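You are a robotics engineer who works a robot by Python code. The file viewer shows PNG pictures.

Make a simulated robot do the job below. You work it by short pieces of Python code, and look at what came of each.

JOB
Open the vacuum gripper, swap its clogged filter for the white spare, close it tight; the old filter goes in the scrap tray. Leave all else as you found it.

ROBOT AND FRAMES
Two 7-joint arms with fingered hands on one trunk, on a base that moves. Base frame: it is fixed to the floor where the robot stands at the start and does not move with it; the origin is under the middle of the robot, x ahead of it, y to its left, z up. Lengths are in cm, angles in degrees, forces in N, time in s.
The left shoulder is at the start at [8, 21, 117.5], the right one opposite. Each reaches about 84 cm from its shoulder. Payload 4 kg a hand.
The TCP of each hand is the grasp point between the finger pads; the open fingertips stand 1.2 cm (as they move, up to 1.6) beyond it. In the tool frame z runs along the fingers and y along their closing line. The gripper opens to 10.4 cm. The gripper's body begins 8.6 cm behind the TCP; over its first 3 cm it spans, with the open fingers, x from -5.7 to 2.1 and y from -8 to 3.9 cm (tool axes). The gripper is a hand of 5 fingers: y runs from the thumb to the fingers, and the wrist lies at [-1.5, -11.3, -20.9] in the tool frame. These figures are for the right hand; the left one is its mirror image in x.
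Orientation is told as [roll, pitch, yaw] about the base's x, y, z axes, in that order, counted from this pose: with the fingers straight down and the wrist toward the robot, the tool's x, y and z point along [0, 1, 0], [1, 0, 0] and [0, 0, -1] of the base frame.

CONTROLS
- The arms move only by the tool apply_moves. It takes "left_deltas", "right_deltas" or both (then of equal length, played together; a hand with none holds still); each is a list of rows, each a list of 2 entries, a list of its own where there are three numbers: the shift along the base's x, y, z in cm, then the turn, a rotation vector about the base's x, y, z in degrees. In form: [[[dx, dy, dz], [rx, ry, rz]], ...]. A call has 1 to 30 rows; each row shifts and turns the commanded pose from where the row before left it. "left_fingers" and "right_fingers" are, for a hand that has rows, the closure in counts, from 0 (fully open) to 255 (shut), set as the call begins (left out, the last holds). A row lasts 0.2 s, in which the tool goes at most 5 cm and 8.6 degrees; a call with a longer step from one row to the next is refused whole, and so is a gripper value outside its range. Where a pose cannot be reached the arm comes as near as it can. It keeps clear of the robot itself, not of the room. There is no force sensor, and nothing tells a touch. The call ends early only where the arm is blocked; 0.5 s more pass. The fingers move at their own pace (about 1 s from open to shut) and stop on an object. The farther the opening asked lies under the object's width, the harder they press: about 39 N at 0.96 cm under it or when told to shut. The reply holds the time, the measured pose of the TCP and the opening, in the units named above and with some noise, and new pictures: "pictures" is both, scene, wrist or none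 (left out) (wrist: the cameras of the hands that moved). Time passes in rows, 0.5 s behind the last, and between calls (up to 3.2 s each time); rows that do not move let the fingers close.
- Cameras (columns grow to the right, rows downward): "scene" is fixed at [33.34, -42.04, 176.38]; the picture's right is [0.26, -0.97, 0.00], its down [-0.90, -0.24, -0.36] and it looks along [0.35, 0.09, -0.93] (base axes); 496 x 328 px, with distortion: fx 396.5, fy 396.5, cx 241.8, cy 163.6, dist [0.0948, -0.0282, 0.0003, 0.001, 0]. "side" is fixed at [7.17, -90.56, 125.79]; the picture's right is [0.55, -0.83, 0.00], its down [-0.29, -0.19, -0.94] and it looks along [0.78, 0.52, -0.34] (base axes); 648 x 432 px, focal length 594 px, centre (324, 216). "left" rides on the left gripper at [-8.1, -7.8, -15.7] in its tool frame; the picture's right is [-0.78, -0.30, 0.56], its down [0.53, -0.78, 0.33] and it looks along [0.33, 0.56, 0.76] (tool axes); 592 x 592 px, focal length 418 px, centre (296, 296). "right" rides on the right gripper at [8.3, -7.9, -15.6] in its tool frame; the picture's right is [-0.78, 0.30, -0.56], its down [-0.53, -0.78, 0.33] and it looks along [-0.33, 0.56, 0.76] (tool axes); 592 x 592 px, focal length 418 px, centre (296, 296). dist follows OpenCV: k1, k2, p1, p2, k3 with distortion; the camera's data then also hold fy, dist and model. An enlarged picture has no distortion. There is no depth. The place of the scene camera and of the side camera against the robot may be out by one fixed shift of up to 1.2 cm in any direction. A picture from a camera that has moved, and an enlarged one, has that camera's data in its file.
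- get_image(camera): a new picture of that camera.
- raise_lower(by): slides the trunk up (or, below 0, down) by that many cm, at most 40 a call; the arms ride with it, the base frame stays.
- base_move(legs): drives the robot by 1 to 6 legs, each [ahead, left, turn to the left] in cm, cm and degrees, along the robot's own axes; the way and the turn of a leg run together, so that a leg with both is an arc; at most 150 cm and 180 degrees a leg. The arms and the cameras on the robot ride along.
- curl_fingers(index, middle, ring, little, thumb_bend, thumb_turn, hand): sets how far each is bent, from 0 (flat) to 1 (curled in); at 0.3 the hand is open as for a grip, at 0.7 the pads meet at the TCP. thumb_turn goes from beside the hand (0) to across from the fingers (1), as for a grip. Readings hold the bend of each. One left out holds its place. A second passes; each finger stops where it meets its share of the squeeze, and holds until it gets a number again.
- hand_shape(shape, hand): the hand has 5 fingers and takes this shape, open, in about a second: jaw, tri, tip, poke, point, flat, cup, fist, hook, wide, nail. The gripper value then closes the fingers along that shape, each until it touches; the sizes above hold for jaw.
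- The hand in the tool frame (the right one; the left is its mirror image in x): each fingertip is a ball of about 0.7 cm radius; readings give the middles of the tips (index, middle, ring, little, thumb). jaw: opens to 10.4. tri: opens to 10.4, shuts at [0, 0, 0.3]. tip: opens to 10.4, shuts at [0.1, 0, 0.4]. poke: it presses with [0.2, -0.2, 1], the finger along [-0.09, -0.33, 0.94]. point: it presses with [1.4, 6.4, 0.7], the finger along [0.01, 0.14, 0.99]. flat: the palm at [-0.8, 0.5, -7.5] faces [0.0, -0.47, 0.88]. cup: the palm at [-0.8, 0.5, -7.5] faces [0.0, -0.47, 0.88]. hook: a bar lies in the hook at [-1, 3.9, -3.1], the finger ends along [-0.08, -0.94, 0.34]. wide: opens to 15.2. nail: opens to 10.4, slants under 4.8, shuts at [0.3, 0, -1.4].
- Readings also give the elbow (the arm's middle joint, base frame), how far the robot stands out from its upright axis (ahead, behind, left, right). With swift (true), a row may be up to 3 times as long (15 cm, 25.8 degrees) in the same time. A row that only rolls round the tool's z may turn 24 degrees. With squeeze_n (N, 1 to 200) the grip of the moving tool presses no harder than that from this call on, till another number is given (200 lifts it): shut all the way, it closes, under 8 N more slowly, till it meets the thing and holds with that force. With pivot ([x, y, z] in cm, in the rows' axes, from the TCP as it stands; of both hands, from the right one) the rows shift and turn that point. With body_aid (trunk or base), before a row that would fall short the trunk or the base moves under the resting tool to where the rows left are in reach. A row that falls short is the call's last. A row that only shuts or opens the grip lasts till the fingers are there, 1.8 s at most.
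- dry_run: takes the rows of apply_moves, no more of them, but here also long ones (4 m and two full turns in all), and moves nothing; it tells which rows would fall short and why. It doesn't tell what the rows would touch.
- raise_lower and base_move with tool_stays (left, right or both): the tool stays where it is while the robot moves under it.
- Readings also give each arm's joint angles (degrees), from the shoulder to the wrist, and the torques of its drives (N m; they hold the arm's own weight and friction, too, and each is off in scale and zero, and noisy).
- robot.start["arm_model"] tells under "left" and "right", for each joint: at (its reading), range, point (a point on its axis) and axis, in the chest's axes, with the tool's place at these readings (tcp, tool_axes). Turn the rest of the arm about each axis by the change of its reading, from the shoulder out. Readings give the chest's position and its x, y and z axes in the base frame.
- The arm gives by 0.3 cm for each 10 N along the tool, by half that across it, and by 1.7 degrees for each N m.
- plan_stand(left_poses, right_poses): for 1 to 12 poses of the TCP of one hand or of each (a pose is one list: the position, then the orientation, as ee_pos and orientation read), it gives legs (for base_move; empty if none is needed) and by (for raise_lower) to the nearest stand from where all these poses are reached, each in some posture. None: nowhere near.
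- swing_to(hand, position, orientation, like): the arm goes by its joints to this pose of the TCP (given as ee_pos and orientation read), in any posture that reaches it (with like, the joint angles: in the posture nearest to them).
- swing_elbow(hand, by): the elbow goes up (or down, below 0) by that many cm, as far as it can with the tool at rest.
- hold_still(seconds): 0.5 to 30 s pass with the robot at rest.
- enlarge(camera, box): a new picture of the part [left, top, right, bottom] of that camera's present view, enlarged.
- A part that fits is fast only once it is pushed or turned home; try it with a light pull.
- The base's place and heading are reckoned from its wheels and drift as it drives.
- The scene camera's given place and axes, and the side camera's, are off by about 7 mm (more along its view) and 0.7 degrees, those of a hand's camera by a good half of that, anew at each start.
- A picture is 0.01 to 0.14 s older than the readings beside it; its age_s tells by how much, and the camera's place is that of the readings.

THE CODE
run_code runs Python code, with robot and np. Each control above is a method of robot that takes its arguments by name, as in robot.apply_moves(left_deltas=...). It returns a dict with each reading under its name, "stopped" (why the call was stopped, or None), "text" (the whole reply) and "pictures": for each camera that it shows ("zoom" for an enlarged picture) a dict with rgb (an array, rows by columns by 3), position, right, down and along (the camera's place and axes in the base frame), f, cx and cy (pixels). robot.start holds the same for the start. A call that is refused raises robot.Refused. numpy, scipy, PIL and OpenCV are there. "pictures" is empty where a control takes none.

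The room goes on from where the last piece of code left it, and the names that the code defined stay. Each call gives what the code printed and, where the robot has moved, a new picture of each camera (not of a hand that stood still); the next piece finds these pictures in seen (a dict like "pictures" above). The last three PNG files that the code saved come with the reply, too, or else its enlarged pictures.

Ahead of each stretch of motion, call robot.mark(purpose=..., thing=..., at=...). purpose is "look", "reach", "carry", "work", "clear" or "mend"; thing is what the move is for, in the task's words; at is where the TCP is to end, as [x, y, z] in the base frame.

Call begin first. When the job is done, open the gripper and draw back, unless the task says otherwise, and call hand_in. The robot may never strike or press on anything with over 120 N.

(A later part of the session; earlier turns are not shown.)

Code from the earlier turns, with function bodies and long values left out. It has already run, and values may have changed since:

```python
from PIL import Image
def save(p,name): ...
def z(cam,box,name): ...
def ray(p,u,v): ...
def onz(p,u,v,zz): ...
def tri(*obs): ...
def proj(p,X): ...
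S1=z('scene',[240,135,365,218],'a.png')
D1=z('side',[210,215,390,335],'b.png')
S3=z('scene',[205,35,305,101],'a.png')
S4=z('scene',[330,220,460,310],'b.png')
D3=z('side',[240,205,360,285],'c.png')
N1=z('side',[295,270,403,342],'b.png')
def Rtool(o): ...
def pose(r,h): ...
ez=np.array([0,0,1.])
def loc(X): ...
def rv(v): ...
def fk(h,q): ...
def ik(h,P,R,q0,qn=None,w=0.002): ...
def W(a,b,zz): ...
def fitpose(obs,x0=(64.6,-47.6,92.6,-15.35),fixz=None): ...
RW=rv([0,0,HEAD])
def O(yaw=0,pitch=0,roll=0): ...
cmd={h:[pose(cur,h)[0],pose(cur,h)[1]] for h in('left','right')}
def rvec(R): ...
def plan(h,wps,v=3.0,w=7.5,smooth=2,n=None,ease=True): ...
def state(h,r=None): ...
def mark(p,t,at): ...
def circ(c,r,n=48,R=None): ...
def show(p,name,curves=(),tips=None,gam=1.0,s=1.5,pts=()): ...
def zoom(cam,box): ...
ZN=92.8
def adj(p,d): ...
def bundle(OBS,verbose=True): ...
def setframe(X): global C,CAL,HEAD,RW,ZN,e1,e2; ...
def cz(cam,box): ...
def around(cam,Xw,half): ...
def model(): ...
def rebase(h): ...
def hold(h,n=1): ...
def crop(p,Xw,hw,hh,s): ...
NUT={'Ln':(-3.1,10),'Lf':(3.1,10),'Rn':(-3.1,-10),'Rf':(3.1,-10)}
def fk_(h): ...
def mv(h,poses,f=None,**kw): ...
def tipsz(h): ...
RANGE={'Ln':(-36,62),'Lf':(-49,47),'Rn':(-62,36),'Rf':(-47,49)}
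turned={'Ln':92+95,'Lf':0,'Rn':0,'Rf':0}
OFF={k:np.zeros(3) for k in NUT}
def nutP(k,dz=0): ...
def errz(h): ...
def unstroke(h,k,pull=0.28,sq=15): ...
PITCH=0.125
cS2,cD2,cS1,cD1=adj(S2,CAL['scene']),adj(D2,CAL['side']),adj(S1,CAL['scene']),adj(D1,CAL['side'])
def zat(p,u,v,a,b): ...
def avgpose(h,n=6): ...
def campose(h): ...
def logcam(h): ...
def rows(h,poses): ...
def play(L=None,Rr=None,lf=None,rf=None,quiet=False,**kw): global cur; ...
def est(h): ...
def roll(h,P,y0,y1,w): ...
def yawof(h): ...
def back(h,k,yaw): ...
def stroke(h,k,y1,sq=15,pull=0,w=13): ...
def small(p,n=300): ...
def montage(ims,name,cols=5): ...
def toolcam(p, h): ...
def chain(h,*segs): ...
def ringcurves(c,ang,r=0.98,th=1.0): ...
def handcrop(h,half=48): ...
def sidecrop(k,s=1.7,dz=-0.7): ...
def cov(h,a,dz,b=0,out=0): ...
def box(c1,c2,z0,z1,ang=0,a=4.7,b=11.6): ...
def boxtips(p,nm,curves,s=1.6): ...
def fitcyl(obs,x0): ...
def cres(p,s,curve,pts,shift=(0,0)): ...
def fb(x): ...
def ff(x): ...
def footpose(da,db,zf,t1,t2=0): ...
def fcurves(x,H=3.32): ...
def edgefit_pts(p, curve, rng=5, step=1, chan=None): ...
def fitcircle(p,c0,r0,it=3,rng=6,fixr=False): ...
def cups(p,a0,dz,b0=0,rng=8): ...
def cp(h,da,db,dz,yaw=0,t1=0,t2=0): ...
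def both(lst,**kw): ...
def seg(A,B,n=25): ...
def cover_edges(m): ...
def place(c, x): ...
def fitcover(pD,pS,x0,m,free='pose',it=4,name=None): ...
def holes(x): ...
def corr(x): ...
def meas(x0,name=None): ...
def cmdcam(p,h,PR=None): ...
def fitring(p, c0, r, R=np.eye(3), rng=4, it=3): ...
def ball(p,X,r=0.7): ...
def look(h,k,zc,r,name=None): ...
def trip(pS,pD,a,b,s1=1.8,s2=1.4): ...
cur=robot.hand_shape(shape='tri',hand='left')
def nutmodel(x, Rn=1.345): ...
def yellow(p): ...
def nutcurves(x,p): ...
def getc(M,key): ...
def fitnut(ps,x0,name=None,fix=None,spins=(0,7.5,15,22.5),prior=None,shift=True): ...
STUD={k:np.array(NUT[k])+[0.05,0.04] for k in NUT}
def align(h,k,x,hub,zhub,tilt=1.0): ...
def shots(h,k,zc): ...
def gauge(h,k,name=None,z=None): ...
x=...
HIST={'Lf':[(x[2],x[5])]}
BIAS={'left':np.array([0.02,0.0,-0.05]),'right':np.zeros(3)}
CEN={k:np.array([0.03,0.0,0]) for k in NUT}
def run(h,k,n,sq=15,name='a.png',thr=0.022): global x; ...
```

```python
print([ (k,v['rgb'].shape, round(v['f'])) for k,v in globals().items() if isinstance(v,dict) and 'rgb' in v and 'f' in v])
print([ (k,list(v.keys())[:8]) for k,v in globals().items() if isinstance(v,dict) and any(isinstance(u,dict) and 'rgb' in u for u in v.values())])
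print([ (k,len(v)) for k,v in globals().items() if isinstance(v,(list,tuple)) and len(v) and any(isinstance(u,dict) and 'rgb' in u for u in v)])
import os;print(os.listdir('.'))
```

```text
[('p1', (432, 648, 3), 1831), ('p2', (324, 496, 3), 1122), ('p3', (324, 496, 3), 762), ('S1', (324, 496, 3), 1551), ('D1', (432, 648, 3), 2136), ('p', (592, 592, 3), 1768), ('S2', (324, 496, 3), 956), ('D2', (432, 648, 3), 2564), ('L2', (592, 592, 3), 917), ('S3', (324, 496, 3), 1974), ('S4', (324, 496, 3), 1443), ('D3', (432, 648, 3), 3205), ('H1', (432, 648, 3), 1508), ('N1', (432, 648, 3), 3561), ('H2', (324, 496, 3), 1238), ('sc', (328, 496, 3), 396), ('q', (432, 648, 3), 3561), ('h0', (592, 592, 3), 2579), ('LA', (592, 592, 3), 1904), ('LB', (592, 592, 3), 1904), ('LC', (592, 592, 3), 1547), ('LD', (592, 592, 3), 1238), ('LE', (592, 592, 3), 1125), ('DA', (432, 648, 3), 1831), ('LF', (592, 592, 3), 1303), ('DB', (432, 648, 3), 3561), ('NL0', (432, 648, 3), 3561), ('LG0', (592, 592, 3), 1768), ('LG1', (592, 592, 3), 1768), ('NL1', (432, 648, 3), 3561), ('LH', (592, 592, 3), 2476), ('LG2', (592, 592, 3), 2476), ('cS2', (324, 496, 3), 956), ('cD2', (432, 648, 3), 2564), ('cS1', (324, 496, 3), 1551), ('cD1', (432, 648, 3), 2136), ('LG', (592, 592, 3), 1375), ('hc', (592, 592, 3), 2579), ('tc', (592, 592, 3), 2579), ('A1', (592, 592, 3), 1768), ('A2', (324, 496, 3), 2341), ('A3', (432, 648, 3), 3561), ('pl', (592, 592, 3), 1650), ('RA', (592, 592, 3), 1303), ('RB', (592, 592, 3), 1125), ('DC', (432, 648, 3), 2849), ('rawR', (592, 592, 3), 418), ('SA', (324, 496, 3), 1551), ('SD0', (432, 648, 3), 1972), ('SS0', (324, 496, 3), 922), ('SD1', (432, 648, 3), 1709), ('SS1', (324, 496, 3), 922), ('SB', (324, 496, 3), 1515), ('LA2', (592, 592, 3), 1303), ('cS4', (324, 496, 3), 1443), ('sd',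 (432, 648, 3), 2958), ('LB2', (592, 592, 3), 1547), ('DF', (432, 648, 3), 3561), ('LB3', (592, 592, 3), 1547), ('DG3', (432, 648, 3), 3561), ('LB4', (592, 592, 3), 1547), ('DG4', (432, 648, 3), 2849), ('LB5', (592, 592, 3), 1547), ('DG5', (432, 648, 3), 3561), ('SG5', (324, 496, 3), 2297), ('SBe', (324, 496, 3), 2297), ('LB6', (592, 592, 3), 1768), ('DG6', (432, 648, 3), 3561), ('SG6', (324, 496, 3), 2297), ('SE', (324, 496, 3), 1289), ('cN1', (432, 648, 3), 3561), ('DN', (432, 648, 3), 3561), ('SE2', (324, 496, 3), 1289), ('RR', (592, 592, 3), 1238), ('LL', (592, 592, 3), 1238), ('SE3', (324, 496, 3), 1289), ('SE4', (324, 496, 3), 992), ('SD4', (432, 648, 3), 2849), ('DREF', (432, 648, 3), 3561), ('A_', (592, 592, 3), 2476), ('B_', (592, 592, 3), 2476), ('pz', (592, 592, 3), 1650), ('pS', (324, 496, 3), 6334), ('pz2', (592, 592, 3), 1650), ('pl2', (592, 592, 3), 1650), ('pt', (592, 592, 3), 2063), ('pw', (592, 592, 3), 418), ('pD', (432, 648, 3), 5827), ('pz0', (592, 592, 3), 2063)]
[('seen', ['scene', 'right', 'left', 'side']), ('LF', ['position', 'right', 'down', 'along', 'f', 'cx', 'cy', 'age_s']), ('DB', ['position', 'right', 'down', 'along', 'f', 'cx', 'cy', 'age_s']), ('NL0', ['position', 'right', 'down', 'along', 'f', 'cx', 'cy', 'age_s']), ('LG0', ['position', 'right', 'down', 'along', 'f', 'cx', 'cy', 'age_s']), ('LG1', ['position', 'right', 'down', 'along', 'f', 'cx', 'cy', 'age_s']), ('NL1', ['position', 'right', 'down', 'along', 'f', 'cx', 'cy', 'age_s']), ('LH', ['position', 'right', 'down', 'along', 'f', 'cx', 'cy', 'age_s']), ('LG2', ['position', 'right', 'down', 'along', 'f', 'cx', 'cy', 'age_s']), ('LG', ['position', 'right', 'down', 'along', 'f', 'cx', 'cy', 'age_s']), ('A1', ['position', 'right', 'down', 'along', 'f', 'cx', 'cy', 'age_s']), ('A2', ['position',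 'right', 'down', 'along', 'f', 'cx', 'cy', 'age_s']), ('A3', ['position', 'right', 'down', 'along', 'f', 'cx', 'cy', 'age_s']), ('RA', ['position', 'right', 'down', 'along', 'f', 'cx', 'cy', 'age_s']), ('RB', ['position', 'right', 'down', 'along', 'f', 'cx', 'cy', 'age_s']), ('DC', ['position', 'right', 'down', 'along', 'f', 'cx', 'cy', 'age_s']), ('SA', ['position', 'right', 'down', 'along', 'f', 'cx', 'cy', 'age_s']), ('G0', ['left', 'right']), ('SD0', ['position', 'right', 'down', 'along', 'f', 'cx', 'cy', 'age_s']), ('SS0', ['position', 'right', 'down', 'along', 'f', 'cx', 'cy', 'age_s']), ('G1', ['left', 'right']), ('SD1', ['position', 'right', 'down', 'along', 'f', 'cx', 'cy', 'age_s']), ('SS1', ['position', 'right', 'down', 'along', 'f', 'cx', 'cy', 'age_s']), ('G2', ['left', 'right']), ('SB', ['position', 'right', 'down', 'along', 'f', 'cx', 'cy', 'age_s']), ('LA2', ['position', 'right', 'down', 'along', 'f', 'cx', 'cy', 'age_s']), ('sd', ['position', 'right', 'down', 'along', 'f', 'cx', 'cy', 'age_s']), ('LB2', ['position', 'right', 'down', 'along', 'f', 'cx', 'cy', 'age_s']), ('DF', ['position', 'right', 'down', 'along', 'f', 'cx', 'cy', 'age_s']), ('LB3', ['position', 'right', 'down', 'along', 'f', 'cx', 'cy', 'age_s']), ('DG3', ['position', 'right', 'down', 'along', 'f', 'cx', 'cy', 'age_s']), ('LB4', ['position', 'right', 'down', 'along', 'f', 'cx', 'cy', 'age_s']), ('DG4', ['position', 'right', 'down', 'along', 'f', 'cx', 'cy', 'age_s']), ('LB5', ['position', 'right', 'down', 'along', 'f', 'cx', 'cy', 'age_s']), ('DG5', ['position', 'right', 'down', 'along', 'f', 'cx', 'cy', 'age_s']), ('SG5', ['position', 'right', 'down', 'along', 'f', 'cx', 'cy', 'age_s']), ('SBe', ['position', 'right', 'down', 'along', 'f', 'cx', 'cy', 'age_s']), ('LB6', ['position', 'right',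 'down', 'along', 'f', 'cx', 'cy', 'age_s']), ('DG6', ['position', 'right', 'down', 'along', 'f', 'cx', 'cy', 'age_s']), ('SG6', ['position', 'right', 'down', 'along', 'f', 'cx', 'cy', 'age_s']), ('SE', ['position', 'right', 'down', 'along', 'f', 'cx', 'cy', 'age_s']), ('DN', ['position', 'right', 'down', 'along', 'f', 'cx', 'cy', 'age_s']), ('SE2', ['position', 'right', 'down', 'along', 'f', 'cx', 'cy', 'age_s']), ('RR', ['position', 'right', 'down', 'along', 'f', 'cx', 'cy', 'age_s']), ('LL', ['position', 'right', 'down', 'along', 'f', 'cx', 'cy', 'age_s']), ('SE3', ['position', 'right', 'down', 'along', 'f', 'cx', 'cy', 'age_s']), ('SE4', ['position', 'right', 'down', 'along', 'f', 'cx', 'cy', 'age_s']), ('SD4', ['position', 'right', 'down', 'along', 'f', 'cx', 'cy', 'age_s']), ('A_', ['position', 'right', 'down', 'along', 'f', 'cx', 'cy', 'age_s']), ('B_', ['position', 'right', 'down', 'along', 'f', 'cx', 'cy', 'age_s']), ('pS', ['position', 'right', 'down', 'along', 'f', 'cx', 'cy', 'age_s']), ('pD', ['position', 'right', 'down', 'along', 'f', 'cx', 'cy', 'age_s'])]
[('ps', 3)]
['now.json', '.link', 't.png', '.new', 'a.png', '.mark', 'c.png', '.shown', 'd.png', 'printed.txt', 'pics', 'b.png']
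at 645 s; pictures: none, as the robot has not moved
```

```python
S3c=adj(S3,CAL['scene']);D3c=adj(D3,CAL['side']);N1c=adj(N1,CAL['side']);S4c=adj(S4,CAL['scene'])
for nm,p in (('S1',cS1),('D1',cD1),('S2',cS2),('D2',cD2),('S3',S3c),('D3',D3c),('N1',N1c),('S4',S4c)):
    H,Wd=p['rgb'].shape[:2];print(nm,[k for k in NUT if 20<proj(p,W(*NUT[k],93))[0]<Wd-20 and 20<proj(p,W(*NUT[k],93))[1]<H-20])
for k in NUT:
    xx,hh=fitnut([cS1,cD1],np.r_[STUD[k],93.2,0,0],'o%s.png'%k,shift=False,prior=(np.r_[STUD[k],93.2,0,0],np.array([0,0,0,3,3])))
Image.fromarray(np.vstack([np.array(Image.open('o%s.png'%k))[::2,::2] for k in NUT])).resize((660,1320)).save('a.png')
```

```text
S1 ['Ln', 'Lf', 'Rf']
D1 ['Ln', 'Lf', 'Rn', 'Rf']
S2 ['Ln', 'Lf']
D2 ['Ln']
S3 []
D3 ['Lf']
N1 ['Rn', 'Rf']
S4 []
nut [-3.051 10.07  93.176  0.4   -0.453 -0.701  0.     0.   ] inl 182 221 hub [-3.04  10.08  91.777]
nut [ 3.174 10.056 93.176  0.138 -0.081  0.303  0.     0.   ] inl 140 188 hub [ 3.176 10.059 91.776]
nut [-3.078 -9.964 93.192  0.171 -0.74  -0.255  0.     0.   ] inl 170 203 hub [-3.06  -9.96  91.792]
nut [ 3.121 -9.976 93.189  0.055 -0.051  0.323  0.     0.   ] inl 192 222 hub [ 3.122 -9.974 91.789]
at 645 s; pictures: t.png, oRf.png, a.png
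```

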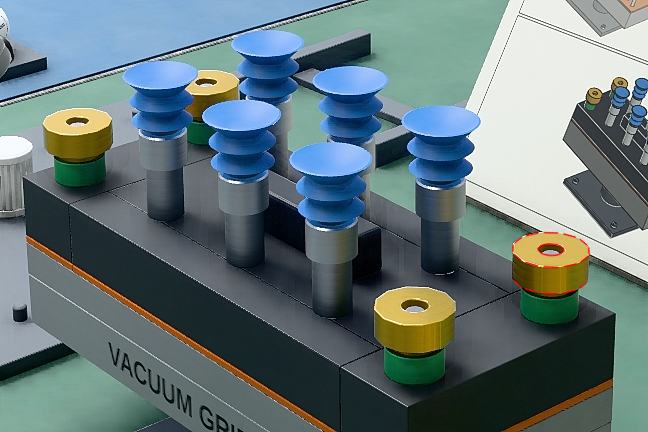

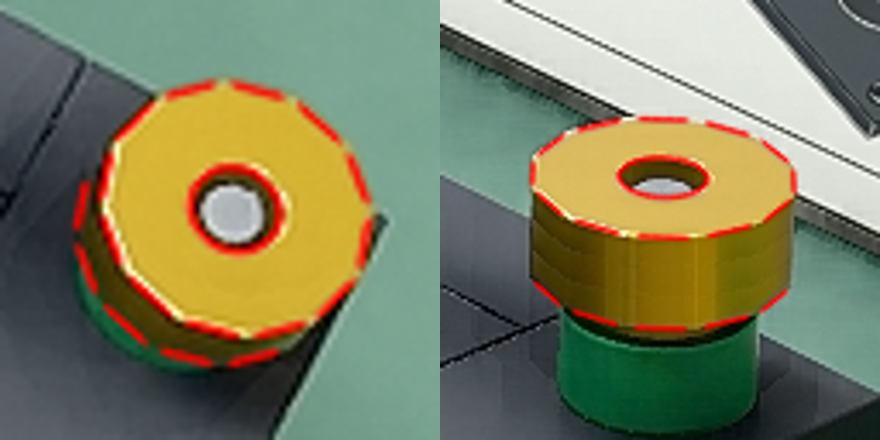

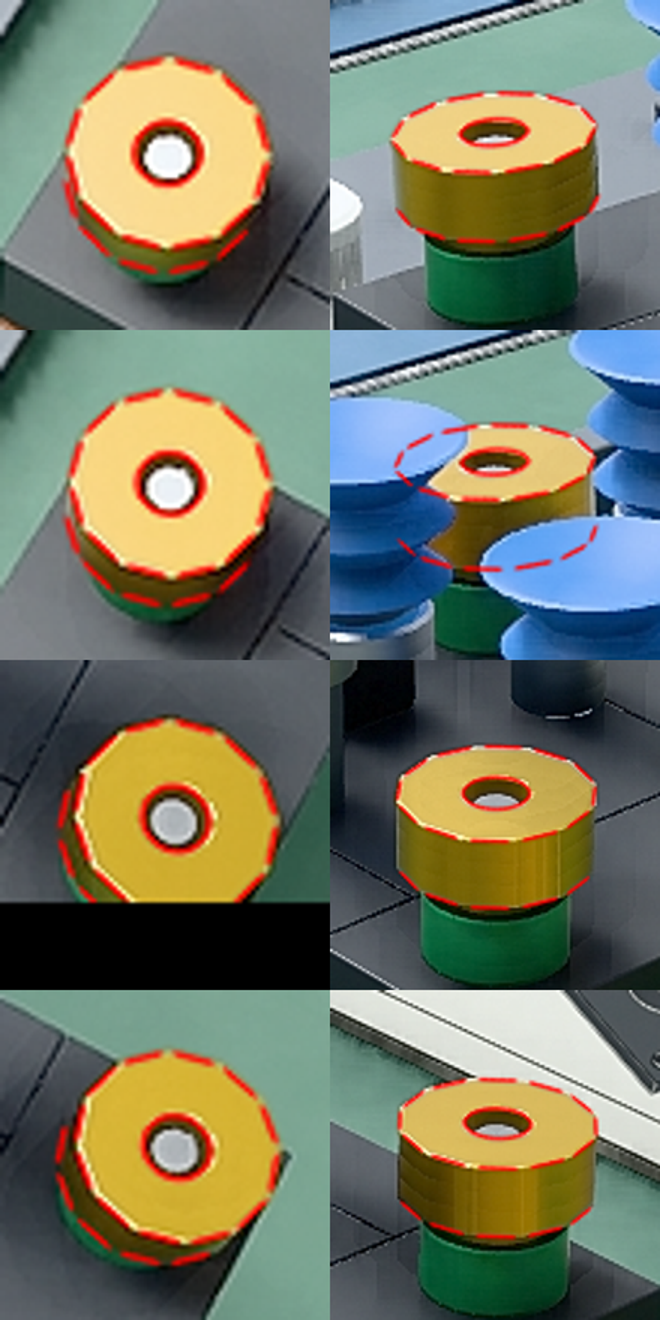

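```python
o1=adj({k:v for k,v in S1.items() if not k.startswith('_')},CAL['scene']);o2=adj({k:v for k,v in D1.items() if not k.startswith('_')},CAL['side'])
ORIG={}
for k in NUT:
    ORIG[k],hh=fitnut([o1,o2],np.r_[STUD[k],93.2,0,0],None,shift=False,prior=(np.r_[STUD[k],93.2,0,0],np.array([0,0,0,3,3])))
n2=cz('side',[228,218,408,338]);n1=cz('scene',[235,125,362,208])
print(S1['f']/396.5,D1['f']/594,D1['cx'],D1['cy'])
xx,hh=fitnut([n1,n2],np.r_[STUD['Lf'],93.16,0,0],None,shift=False,prior=(np.r_[STUD['Lf'],93.2,0,0],np.array([0,0,0,3,3])))
print(HIST)
```

```text
nut [-3.051 10.07  93.176  0.4   -0.453 -0.701  0.     0.   ] inl 182 221 hub [-3.04  10.08  91.777]
nut [ 3.174 10.056 93.176  0.138 -0.081  0.303  0.     0.   ] inl 140 188 hub [ 3.176 10.059 91.776]
nut [-3.078 -9.964 93.192  0.171 -0.74  -0.255  0.     0.   ] inl 170 203 hub [-3.06  -9.96  91.792]
nut [ 3.121 -9.976 93.189  0.055 -0.051  0.323  0.     0.   ] inl 192 222 hub [ 3.122 -9.974 91.789]
3.912736443883985 3.5966329966329966 410.4 3.6
nut [ 3.171 10.046 93.155  0.035 -0.033  2.517  0.     0.   ] inl 128 188 hub [ 3.172 10.047 91.755]
{'Lf': [(np.float64(93.47277631952569), np.float64(19.495178126790464)), (np.float64(93.43882726096399), np.float64(18.432287604216533)), (np.float64(93.41200519927433), np.float64(23.46007581705313)), (np.float64(93.37776071670532), np.float64(20.760128032191187)), (np.float64(93.34760450316652), np.float64(-8.020890817475937)), (np.float64(93.3199072570893), np.float64(19.198149970773734)), (np.float64(93.28689808237864), np.float64(18.56405262259701)), (np.float64(93.25484106005602), np.float64(23.71196068939351)), (np.float64(93.22013296948083), np.float64(20.789546528577805)), (np.float64(93.19074885872728), np.float64(20.74061127834366)), (np.float64(93.16126379052837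), np.float64(21.57159451579342)), (np.float64(93.14868477899964), np.float64(2.9064372381822845))]}
at 645 s; pictures: 870_zoom.png, 871_zoom.png
```

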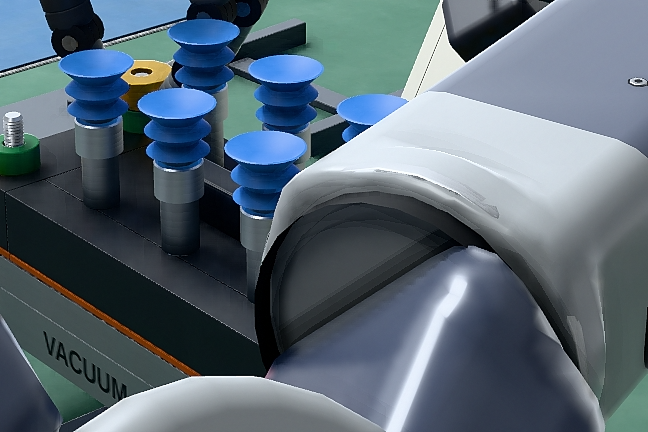

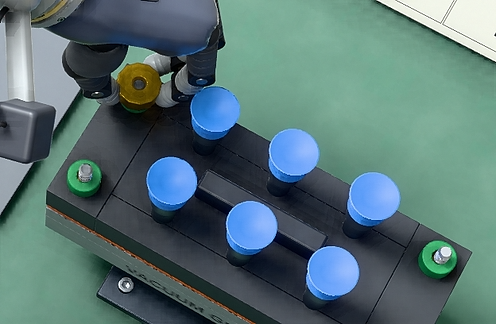

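```python
pS=around('scene',W(-5.8,32,82),10)
xn,hh=fitnut([pS],np.r_[-5.6,32,82.08,0,0],'a.png',shift=False,prior=(np.r_[0,0,82.08,0,0],np.array([0,0,100,5,5])))
```

```text
nut [-5.7   31.987 82.08   0.003  0.002 12.747  0.     0.   ] inl 23 38 hub [-5.7   31.987 80.68 ]
at 645 s; pictures: t.png, a.png
```

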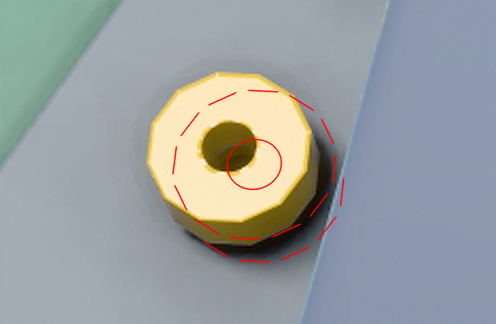

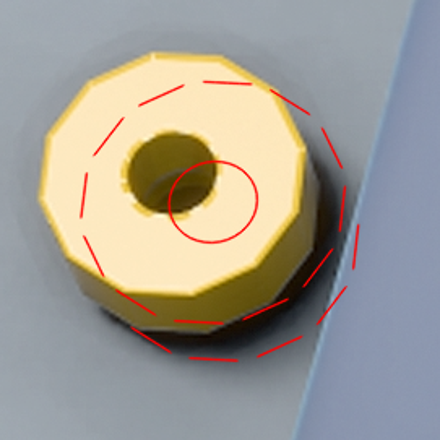

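```python
X=loc(onz(pS,229,146,82.08))
xn,hh=fitnut([pS],np.r_[X,0,0],None,shift=False,prior=(np.r_[0,0,82.08,0,0],np.array([0,0,100,5,5])))
P,R=cmd['left']
mark('clear','nut',P+3*ez)
mv('left',hold('left')+[(P+z*ez,R) for z in (0.6,1.8)],166,quiet=True)
R5=O(5);tg=W(xn[0]-0.05,xn[1]-0.08,82.0)
mark('reach','nut',tg)
ps=chain('left',([(P+3.6*ez,R),(W(-2.5,23,94.5),O(-18)),(tg+3*ez,R5)],dict(v=3.0,ease=False)),([(tg,R5)],dict(v=1.1,n=4)))
print(np.array([loc(p) for p,_ in ps]))
mv('left',ps)
pz=handcrop('left',60);pl=cmdcam(pz,'left')
xx,hh=fitnut([pl],np.r_[loc(tg)[:2],82.08,0,0],'a.png',shift=False,prior=(np.r_[0,0,82.08,0,0],np.array([0,0,100,5,5])));print(loc(tg))
x=gauge('left','Lf',None,z=93.15)
```

```text
nut [-5.65  32.507 82.082  0.027  0.009 12.879  0.     0.   ] inl 112 126 hub [-5.651 32.508 80.682]
[[ 2.403 11.633 96.289]
 [ 1.268 14.264 95.967]
 [ 0.138 16.883 95.53 ]
 [-0.974 19.486 94.991]
 [-2.034 22.039 94.19 ]
 [-2.924 24.366 92.761]
 [-3.688 26.498 90.975]
 [-4.358 28.474 88.983]
 [-5.029 30.451 86.992]
 [-5.7   32.427 85.   ]
 [-5.7   32.427 84.419]
 [-5.7   32.427 83.452]
 [-5.7   32.427 82.484]
 [-5.7   32.427 82.   ]]
left t=650.3 loc=[-5.604 32.63  81.99 ] rpy=[-0.2    0.1    4.911] err=[ 0.096  0.204 -0.01 ] rerr=[-0.203  0.084 -0.087] w=3.65 q=[-57.6, -10.4, 69.4, 99.5, 14.4, -58.9, -7.2]
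nut [-5.864 32.358 82.175  0.067 -0.109 13.068  0.     0.   ] inl 114 125 hub [-5.861 32.359 80.775]
[-5.7   32.427 82.   ]
nut [ 3.176 10.024 93.165  0.062 -0.608  3.351  0.     0.   ] inl 150 203 hub [ 3.191 10.025 91.765]
at 650 s; pictures: scene, left, side, t.png, a.png
```

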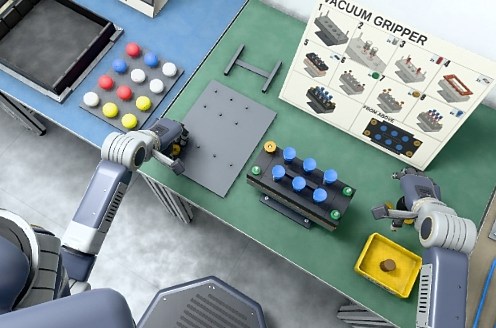

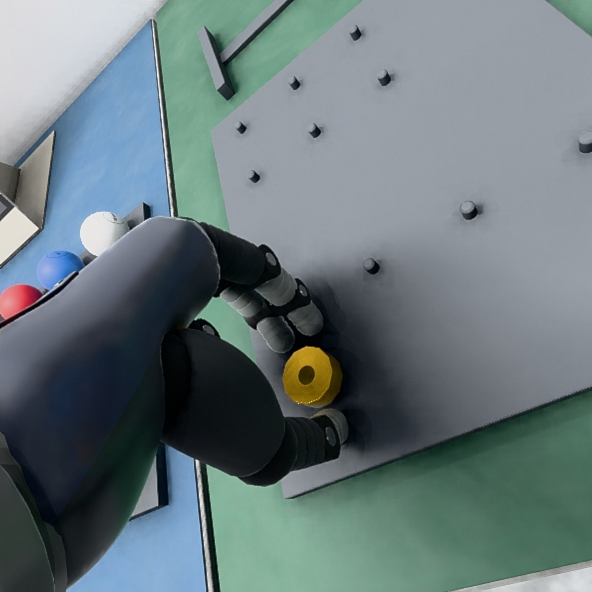

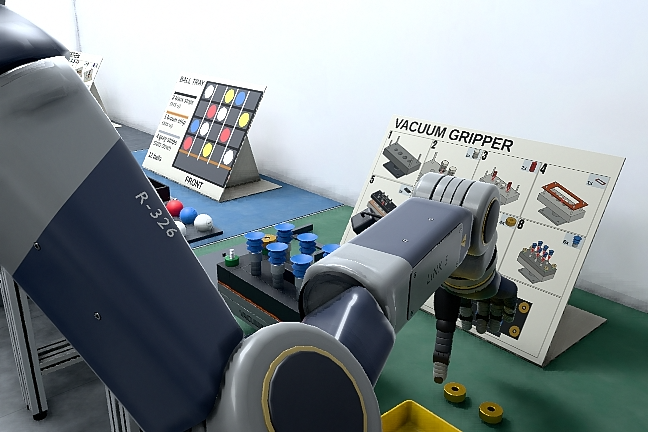

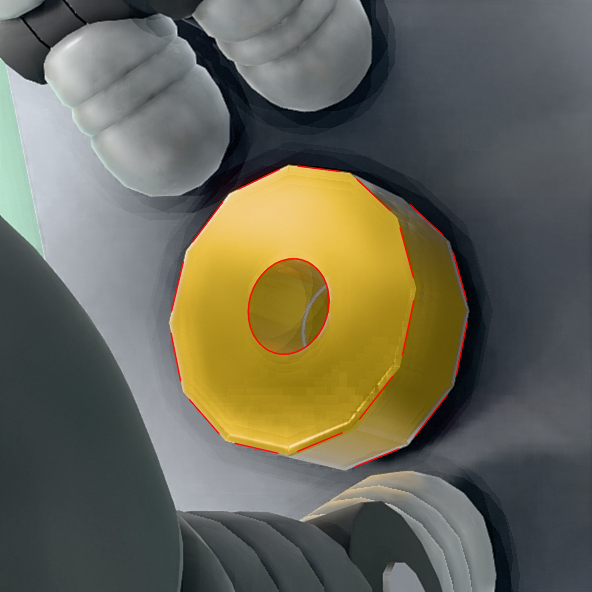

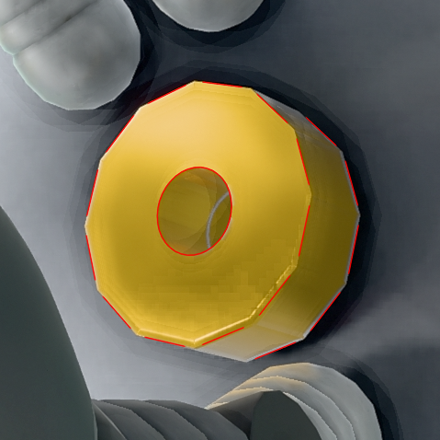

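```python
mv('left',hold('left',3),255,squeeze_n=15,quiet=True)
P,R=cmd['left']
k='Ln';R1=O(-30);tg=W(*STUD[k],94.8)-R1@np.array([0.05,0.2,0])
mark('carry','nut',tg)
ps=plan('left',[(P+4*ez,R),(W(-4.6,22,95.5),O(-13)),(tg+1.8*ez,R1),(tg,R1)],v=2.6)
mv('left',ps);print(tipsz('left'))
ps=shots('left',k,94.5)
show(ps[0],'b.png',[],s=1.8);show(ps[1],'c.png',[],s=1.4,gam=0.6)
x,hub=fitnut(ps,np.r_[STUD[k],94.8,0,0],'a.png')
```

```text
left t=654.6 loc=[-3.207 10.087 94.68 ] rpy=[ -0.2     0.2   -30.089] err=[ 0.04  -0.009 -0.12 ] rerr=[-0.068  0.272 -0.087] w=1.86 q=[-62.0, 24.8, 59.8, 108.2, -2.4, -88.6, -32.9]
[-0.91  1.39  0.45  0.91  1.51  0.37 -0.03 -1.77  0.22]
nut [-3.175 10.028 94.834  2.325 -0.451  3.924  0.057  0.083] inl 178 280 hub [-3.164 10.085 93.435]
at 655 s; pictures: scene, left, side, c.png, t.png, a.png
```

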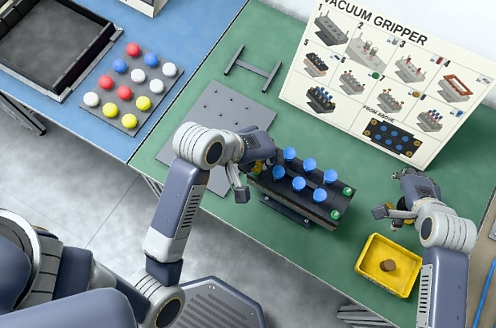

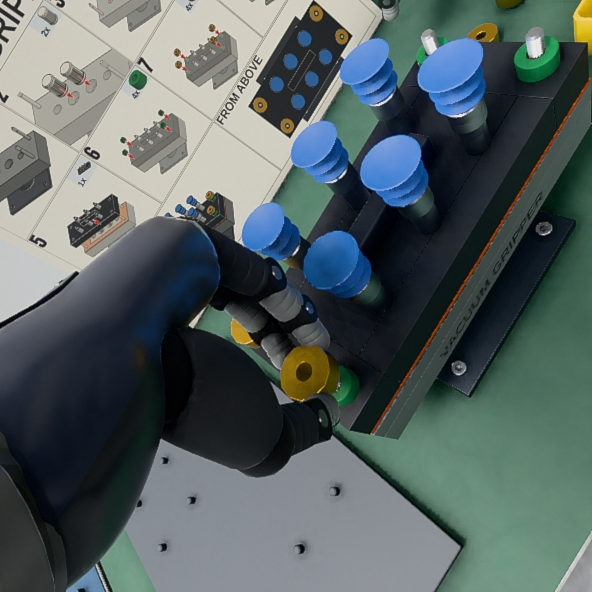

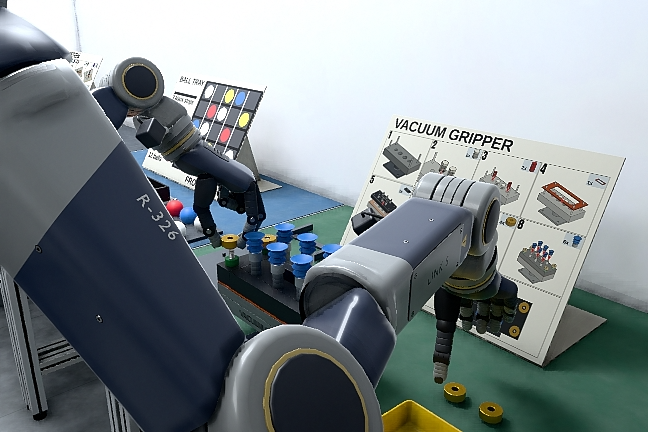

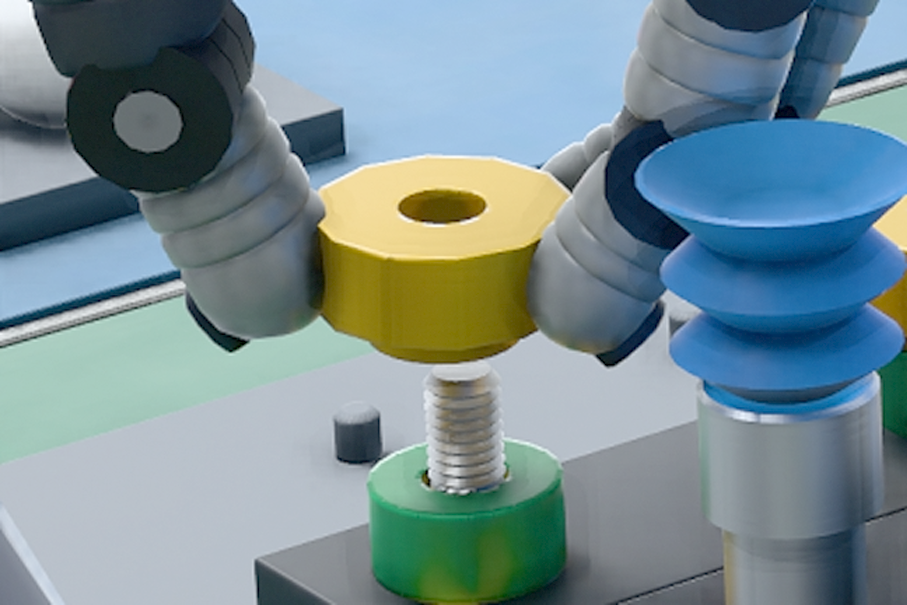

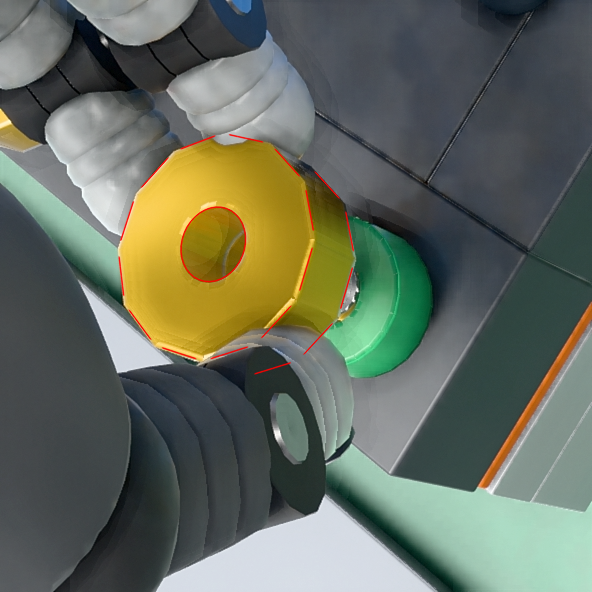

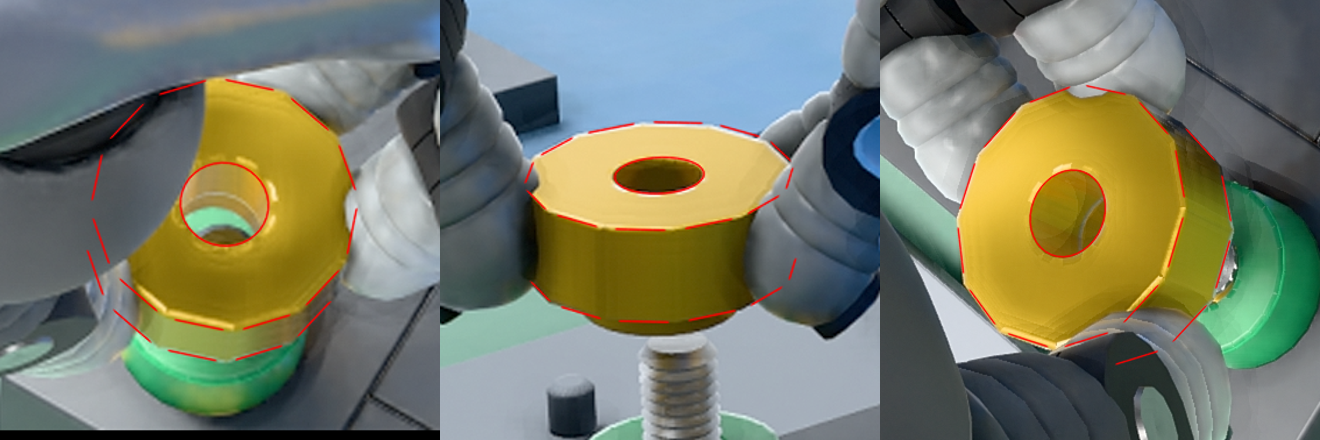

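```python
STUD['Ln']=np.array([-3.05,10.03])
P1,R1=align('left','Ln',x,hub,93.15,tilt=0.5)
mark('work','nut',P1-0.95*ez)
mv('left',[(P1-z*ez,R1) for z in (-0.1,0.05,0.3,0.65,0.97)]);print(tipsz('left'))
ps=shots('left','Ln',93.5)
x,hub=fitnut(ps,np.r_[STUD['Ln'],93.62,0,0],'a.png',spins=(x[5],))
```

```text
left t=655.9 loc=[-2.984  9.993 93.4  ] rpy=[ -1.1    -0.3   -29.989] err=[ 0.141 -0.074 -0.14 ] rerr=[0.065 0.059 0.009] w=1.86 q=[-62.4, 23.0, 61.0, 106.8, 0.3, -86.2, -32.7]
[-0.91  1.39  0.45  0.91  1.51  0.37 -0.03 -1.77  0.22]
nut [-3.043 10.035 93.615  0.109 -0.678  4.246 -0.008  0.045] inl 185 289 hub [-3.027 10.037 92.215]
at 656 s; pictures: scene, left, side, t.png, a.png
```

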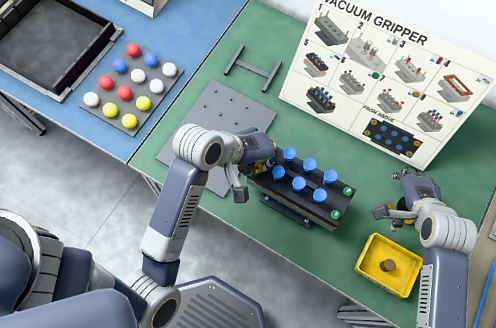

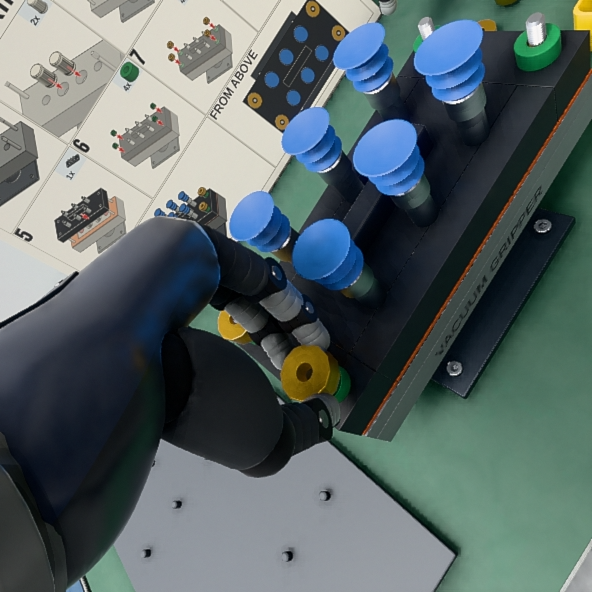

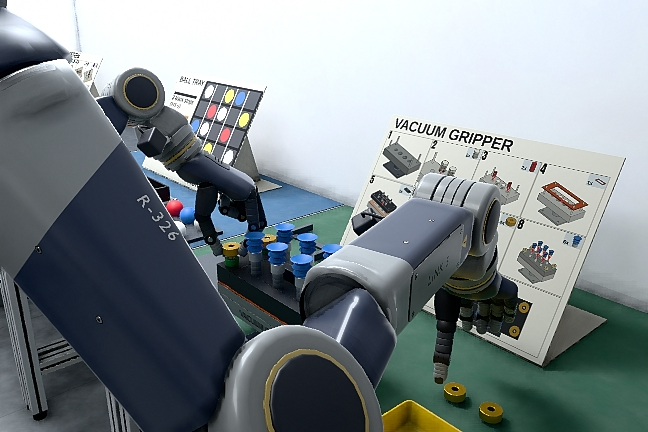

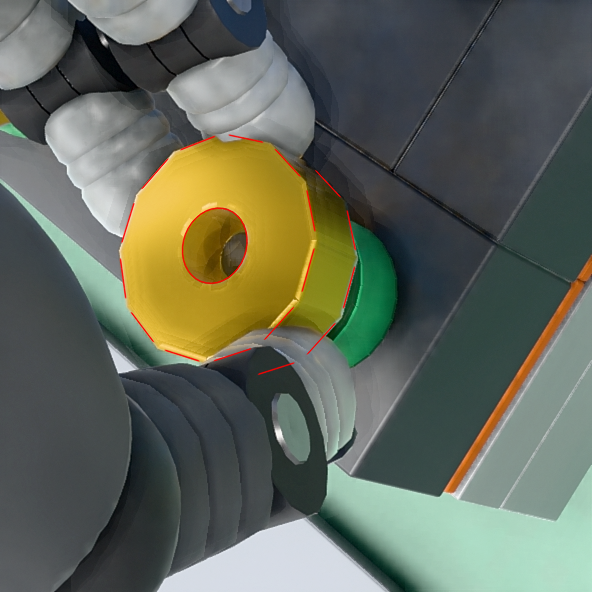

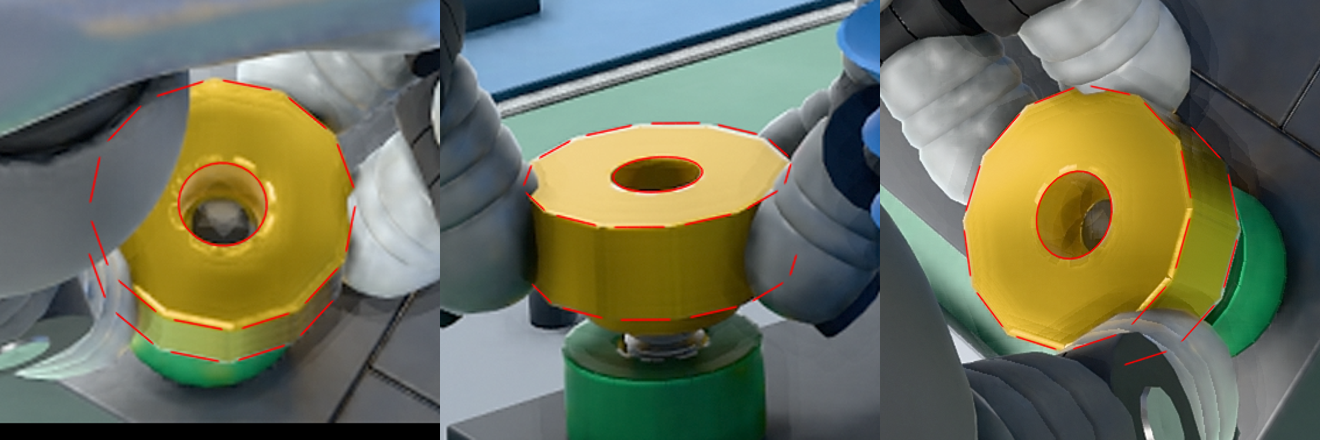

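```python
HIST['Ln']=[(x[2],x[5])];turned['Ln']=(x[2]-ZN)/PITCH*360
mark('work','nut',nutP('Ln'))
run('left','Ln',7,sq=15,thr=0.018)
```

```text
Ln 969 t 661.7 err [-0.009  0.019 -0.17 ] w 1.91 [-0.83  1.39  0.29  0.94  1.55  0.41 -0.11 -1.76  0.2 ]
nut [-3.047 10.034 93.584  0.159 -0.088  2.64   0.     0.   ] inl 110 183 hub [-3.045 10.038 92.184]
   dz -0.032 tq [0.38, 1.46, 0.03] yawerr -0.39 e0 [ 0.168  0.016 -0.14 ]
Ln 878 t 667.7 err [ 0.073 -0.052 -0.21 ] w 1.97 [-0.91  1.48  0.35  0.83  1.67  0.39 -0.07 -1.75  0.23]
nut [-3.043 10.035 93.549  0.116 -0.167  0.135  0.     0.   ] inl 110 189 hub [-3.039 10.038 92.149]
   dz -0.034 tq [0.41, 1.23, 0.1] yawerr -0.19 e0 [0.081 0.106 0.01 ]
Ln 780 t 673.6 err [-0.045 -0.001 -0.12 ] w 1.81 [-0.89  1.32  0.48  0.94  1.58  0.28 -0.07 -1.68  0.34]
nut [-3.061 10.035 93.524  0.168 -0.227  1.937  0.     0.   ] inl 114 170 hub [-3.056 10.039 92.124]
   dz -0.025 tq [0.23, 1.36, -0.01] yawerr -0.29 e0 [ 0.113 -0.009 -0.1  ]
Ln 707 t 679.4 err [-0.117 -0.114  0.06 ] w 1.97 [-0.78  1.39  0.2   0.92  1.6   0.33 -0.09 -1.67  0.18]
nut [-3.065 10.032 93.495  0.162 -0.229 32.036  0.     0.   ] inl 114 173 hub [-3.06  10.036 92.095]
   dz -0.029 tq [0.26, 1.51, 0.02] yawerr 0.01 e0 [0.067 0.082 0.06 ]
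Ln 624 t 685.7 err [-0.055 -0.004 -0.16 ] w 1.8 [-0.87  1.26  0.43  0.95  1.56  0.33  0.03 -1.8   0.29]
nut [-3.057 10.04  93.456  0.279 -0.3   23.127  0.     0.   ] inl 107 175 hub [-3.05  10.047 92.056]
   dz -0.04 tq [0.38, 1.06, 0.08] yawerr -0.19 e0 [ 0.174  0.07  -0.04 ]
Ln 510 t 691.7 err [-0.054  0.069 -0.09 ] w 1.82 [-0.79  1.42  0.4   0.9   1.53  0.43 -0.12 -1.67  0.32]
nut [-3.05  10.034 93.425  0.249 -0.049 -1.334  0.     0.   ] inl 105 184 hub [-3.049 10.04  92.025]
   dz -0.03 tq [0.19, 1.42, 0.02] yawerr -0.49 e0 [ 0.059 -0.003  0.05 ]
Ln 423 t 697.6 err [-0.052 -0.013 -0.04 ] w 1.7 [-0.8   1.44  0.39  0.86  1.64  0.42 -0.09 -1.66  0.31]
nut [-3.061 10.032 93.398  0.14  -0.207 -0.209  0.     0.   ] inl 122 182 hub [-3.056 10.036 91.998]
   dz -0.028 tq [0.18, 1.52, -0.01] yawerr -0.39 e0 [ 0.124 -0.048 -0.03 ]
at 698 s; pictures: scene, left, side, t.png, a.png
```

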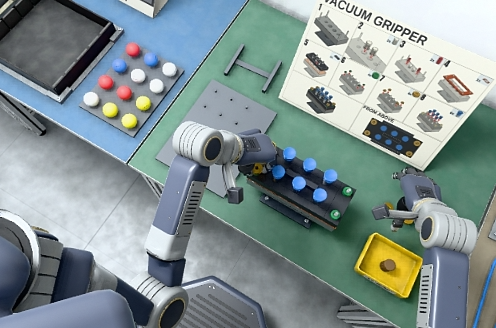

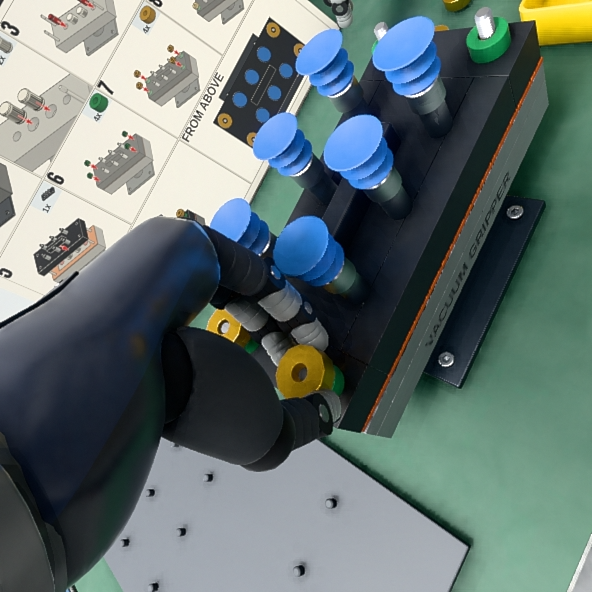

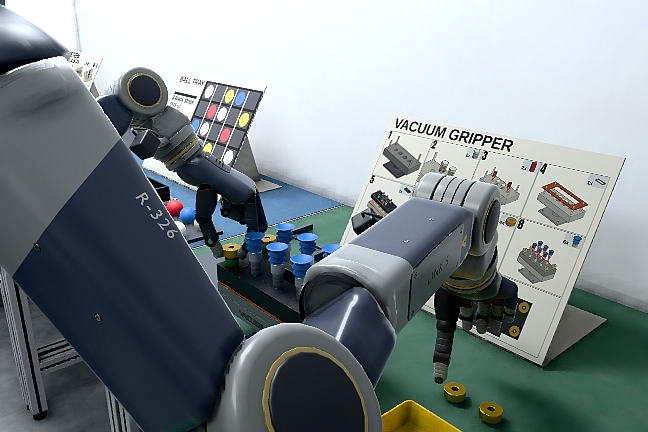

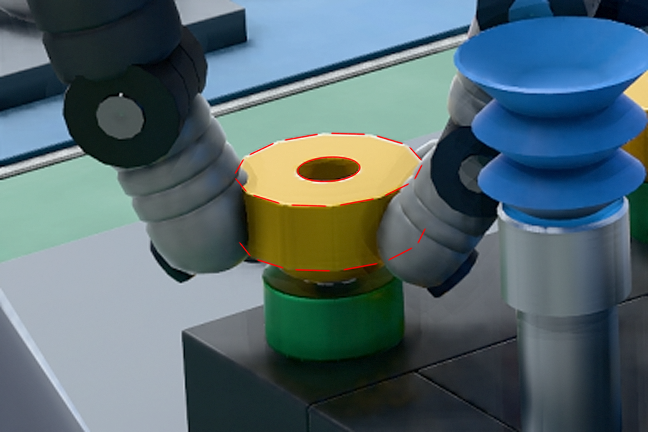

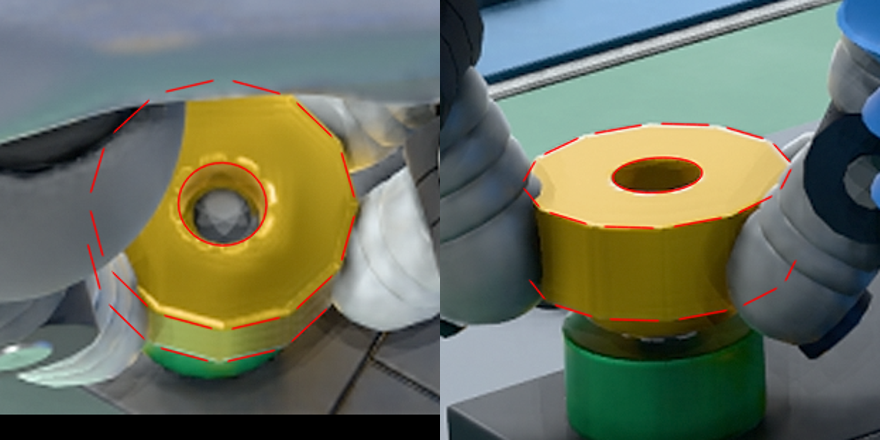

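```python
run('left','Ln',6,sq=15,thr=0.018)
if HIST['Ln'][-1][0]-HIST['Ln'][-2][0]<-0.018: run('left','Ln',3,sq=21,thr=0.02)
```

```text
Ln 343 t 703.4 err [-0.087  0.039 -0.1  ] w 1.81 [-0.87  1.51  0.33  0.89  1.63  0.34 -0.17 -1.75  0.32]
nut [-3.059 10.04  93.364  0.208 -0.226  2.938  0.     0.   ] inl 124 188 hub [-3.053 10.045 91.964]
   dz -0.033 tq [0.45, 1.36, 0.14] yawerr -0.29 e0 [ 0.004  0.085 -0.08 ]
Ln 247 t 709.6 err [-0.057 -0.108 -0.04 ] w 1.79 [-0.92  1.33  0.39  0.89  1.45  0.39 -0.13 -1.81  0.32]
nut [-3.04  10.033 93.328  0.252 -0.122 27.521  0.     0.   ] inl 107 182 hub [-3.037 10.039 91.928]
   dz -0.037 tq [0.11, 0.84, 0.01] yawerr -0.09 e0 [ 0.151 -0.071  0.05 ]
Ln 141 t 715.7 err [ 0.058 -0.035  0.01 ] w 1.75 [-0.91  1.35  0.37  1.05  1.59  0.34 -0.08 -1.8   0.29]
nut [-3.057 10.04  93.297  0.178 -0.279 23.379  0.     0.   ] inl 118 186 hub [-3.05  10.044 91.897]
   dz -0.031 tq [0.21, 0.99, 0.01] yawerr -0.19 e0 [ 0.174  0.07  -0.06 ]
Ln 53 t 721.4 err [ 0.049  0.035 -0.11 ] w 1.69 [-0.98  1.37  0.43  1.09  1.52  0.28 -0.04 -1.79  0.32]
nut [ -3.059  10.037  93.266   0.179  -0.306 -10.069   0.      0.   ] inl 118 192 hub [-3.051 10.041 91.866]
   dz -0.031 tq [0.35, 1.03, 0.1] yawerr -0.29 e0 [ 0.11   0.114 -0.03 ]
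Ln -36 t 727.7 err [-0.043  0.031  0.01 ] w 1.96 [-0.91  1.46  0.28  1.02  1.5   0.29 -0.09 -1.74  0.24]
nut [-3.047 10.033 93.231  0.163 -0.226 18.429  0.     0.   ] inl 113 192 hub [-3.041 10.037 91.831]
   dz -0.035 tq [0.83, 0.73, 0.26] yawerr -0.19 e0 [ 0.061 -0.086  0.06 ]
Ln -136 t 733.7 err [0.094 0.058 0.   ] w 1.76 [-1.    1.55  0.5   0.9   1.44  0.44 -0.04 -1.86  0.25]
nut [-3.046 10.032 93.201  0.198 -0.199 15.716  0.     0.   ] inl 112 198 hub [-3.041 10.037 91.801]
   dz -0.031 tq [0.3, 0.82, 0.07] yawerr -0.09 e0 [0.1   0.112 0.04 ]
Ln -224 t 739.8 err [ 0.003  0.012 -0.16 ] w 1.67 [-0.95  1.44  0.4   1.03  1.41  0.27 -0.11 -1.69  0.28]
nut [-3.047 10.035 93.168  0.219 -0.26  16.055  0.     0.   ] inl 110 189 hub [-3.04  10.04  91.768]
   dz -0.033 tq [0.24, 0.97, 0.0] yawerr -0.29 e0 [ 0.171  0.007 -0.05 ]
Ln -318 t 745.9 err [ 0.075 -0.248 -0.09 ] w 1.78 [-0.93  1.31  0.23  1.    1.42  0.23 -0.68 -1.51  0.2 ]
nut [-3.055 10.035 93.155  0.173 -0.225 -5.741  0.     0.   ] inl 96 162 hub [-3.05  10.039 91.755]
   dz -0.013 tq [0.17, 0.94, -0.12] yawerr 0.01 e0 [ 0.065  0.05  -0.06 ]
at 746 s; pictures: scene, side, t.png, a.png
```

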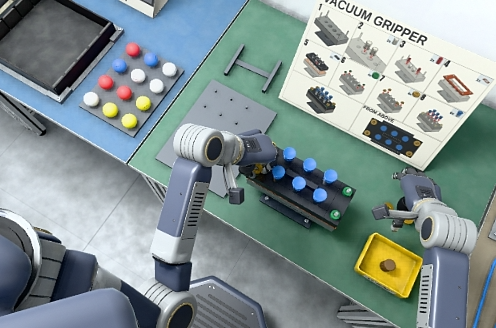

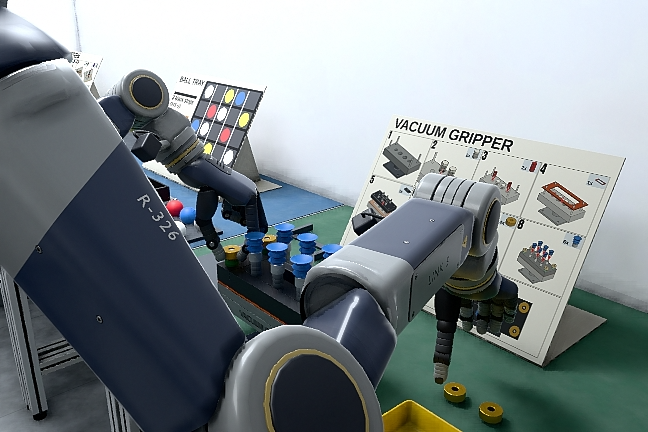

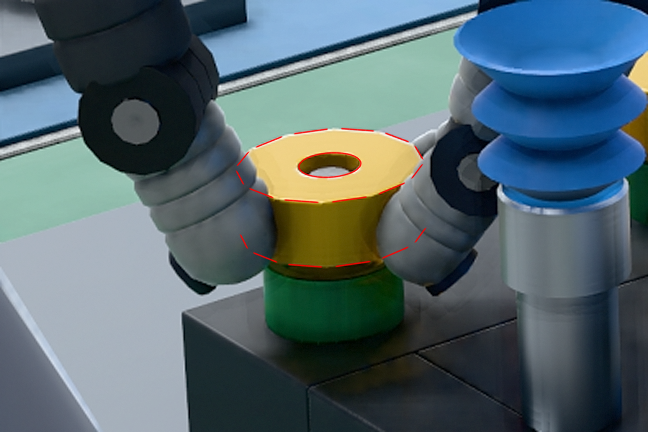

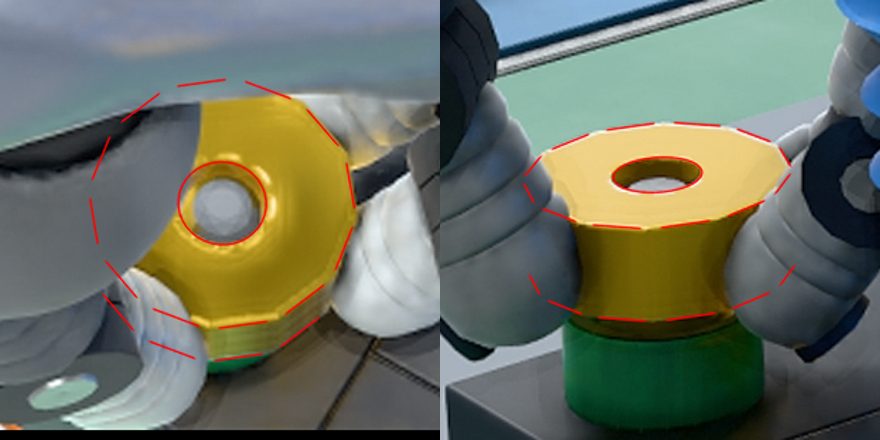

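```python
pD=around('side',W(8.5,-23.5,81),30);show(pD,'c.png',[circ(W(8.5,-21,81.3),1.3),circ(W(8.5,-26,81.3),1.3)],s=1.4)
pz=zoom('right',[170,345,320,495]);pr=cmdcam(pz,'right');pr['hand']=True;show(pr,'b.png',[circ(W(8.5,-21,81.3),1.3),circ(W(8.5,-26,81.3),1.3)],s=1.2)
pS=around('scene',W(8.5,-23.5,81),18);show(pS,'a.png',[circ(W(8.5,-21,81.3),1.3),circ(W(8.5,-26,81.3),1.3)],s=1.6)
print(state('right'))
```

```text
right t=745.9 loc=[  8.459 -20.835  87.11 ] rpy=[-0.2    0.1   19.711] err=[-0.045  0.164  0.11 ] rerr=[-0.218  0.029 -0.287] w=10.81 q=[53.5, 44.4, -73.6, 77.7, 44.0, -55.4, -3.6]
at 746 s; pictures: c.png, b.png, a.png
```

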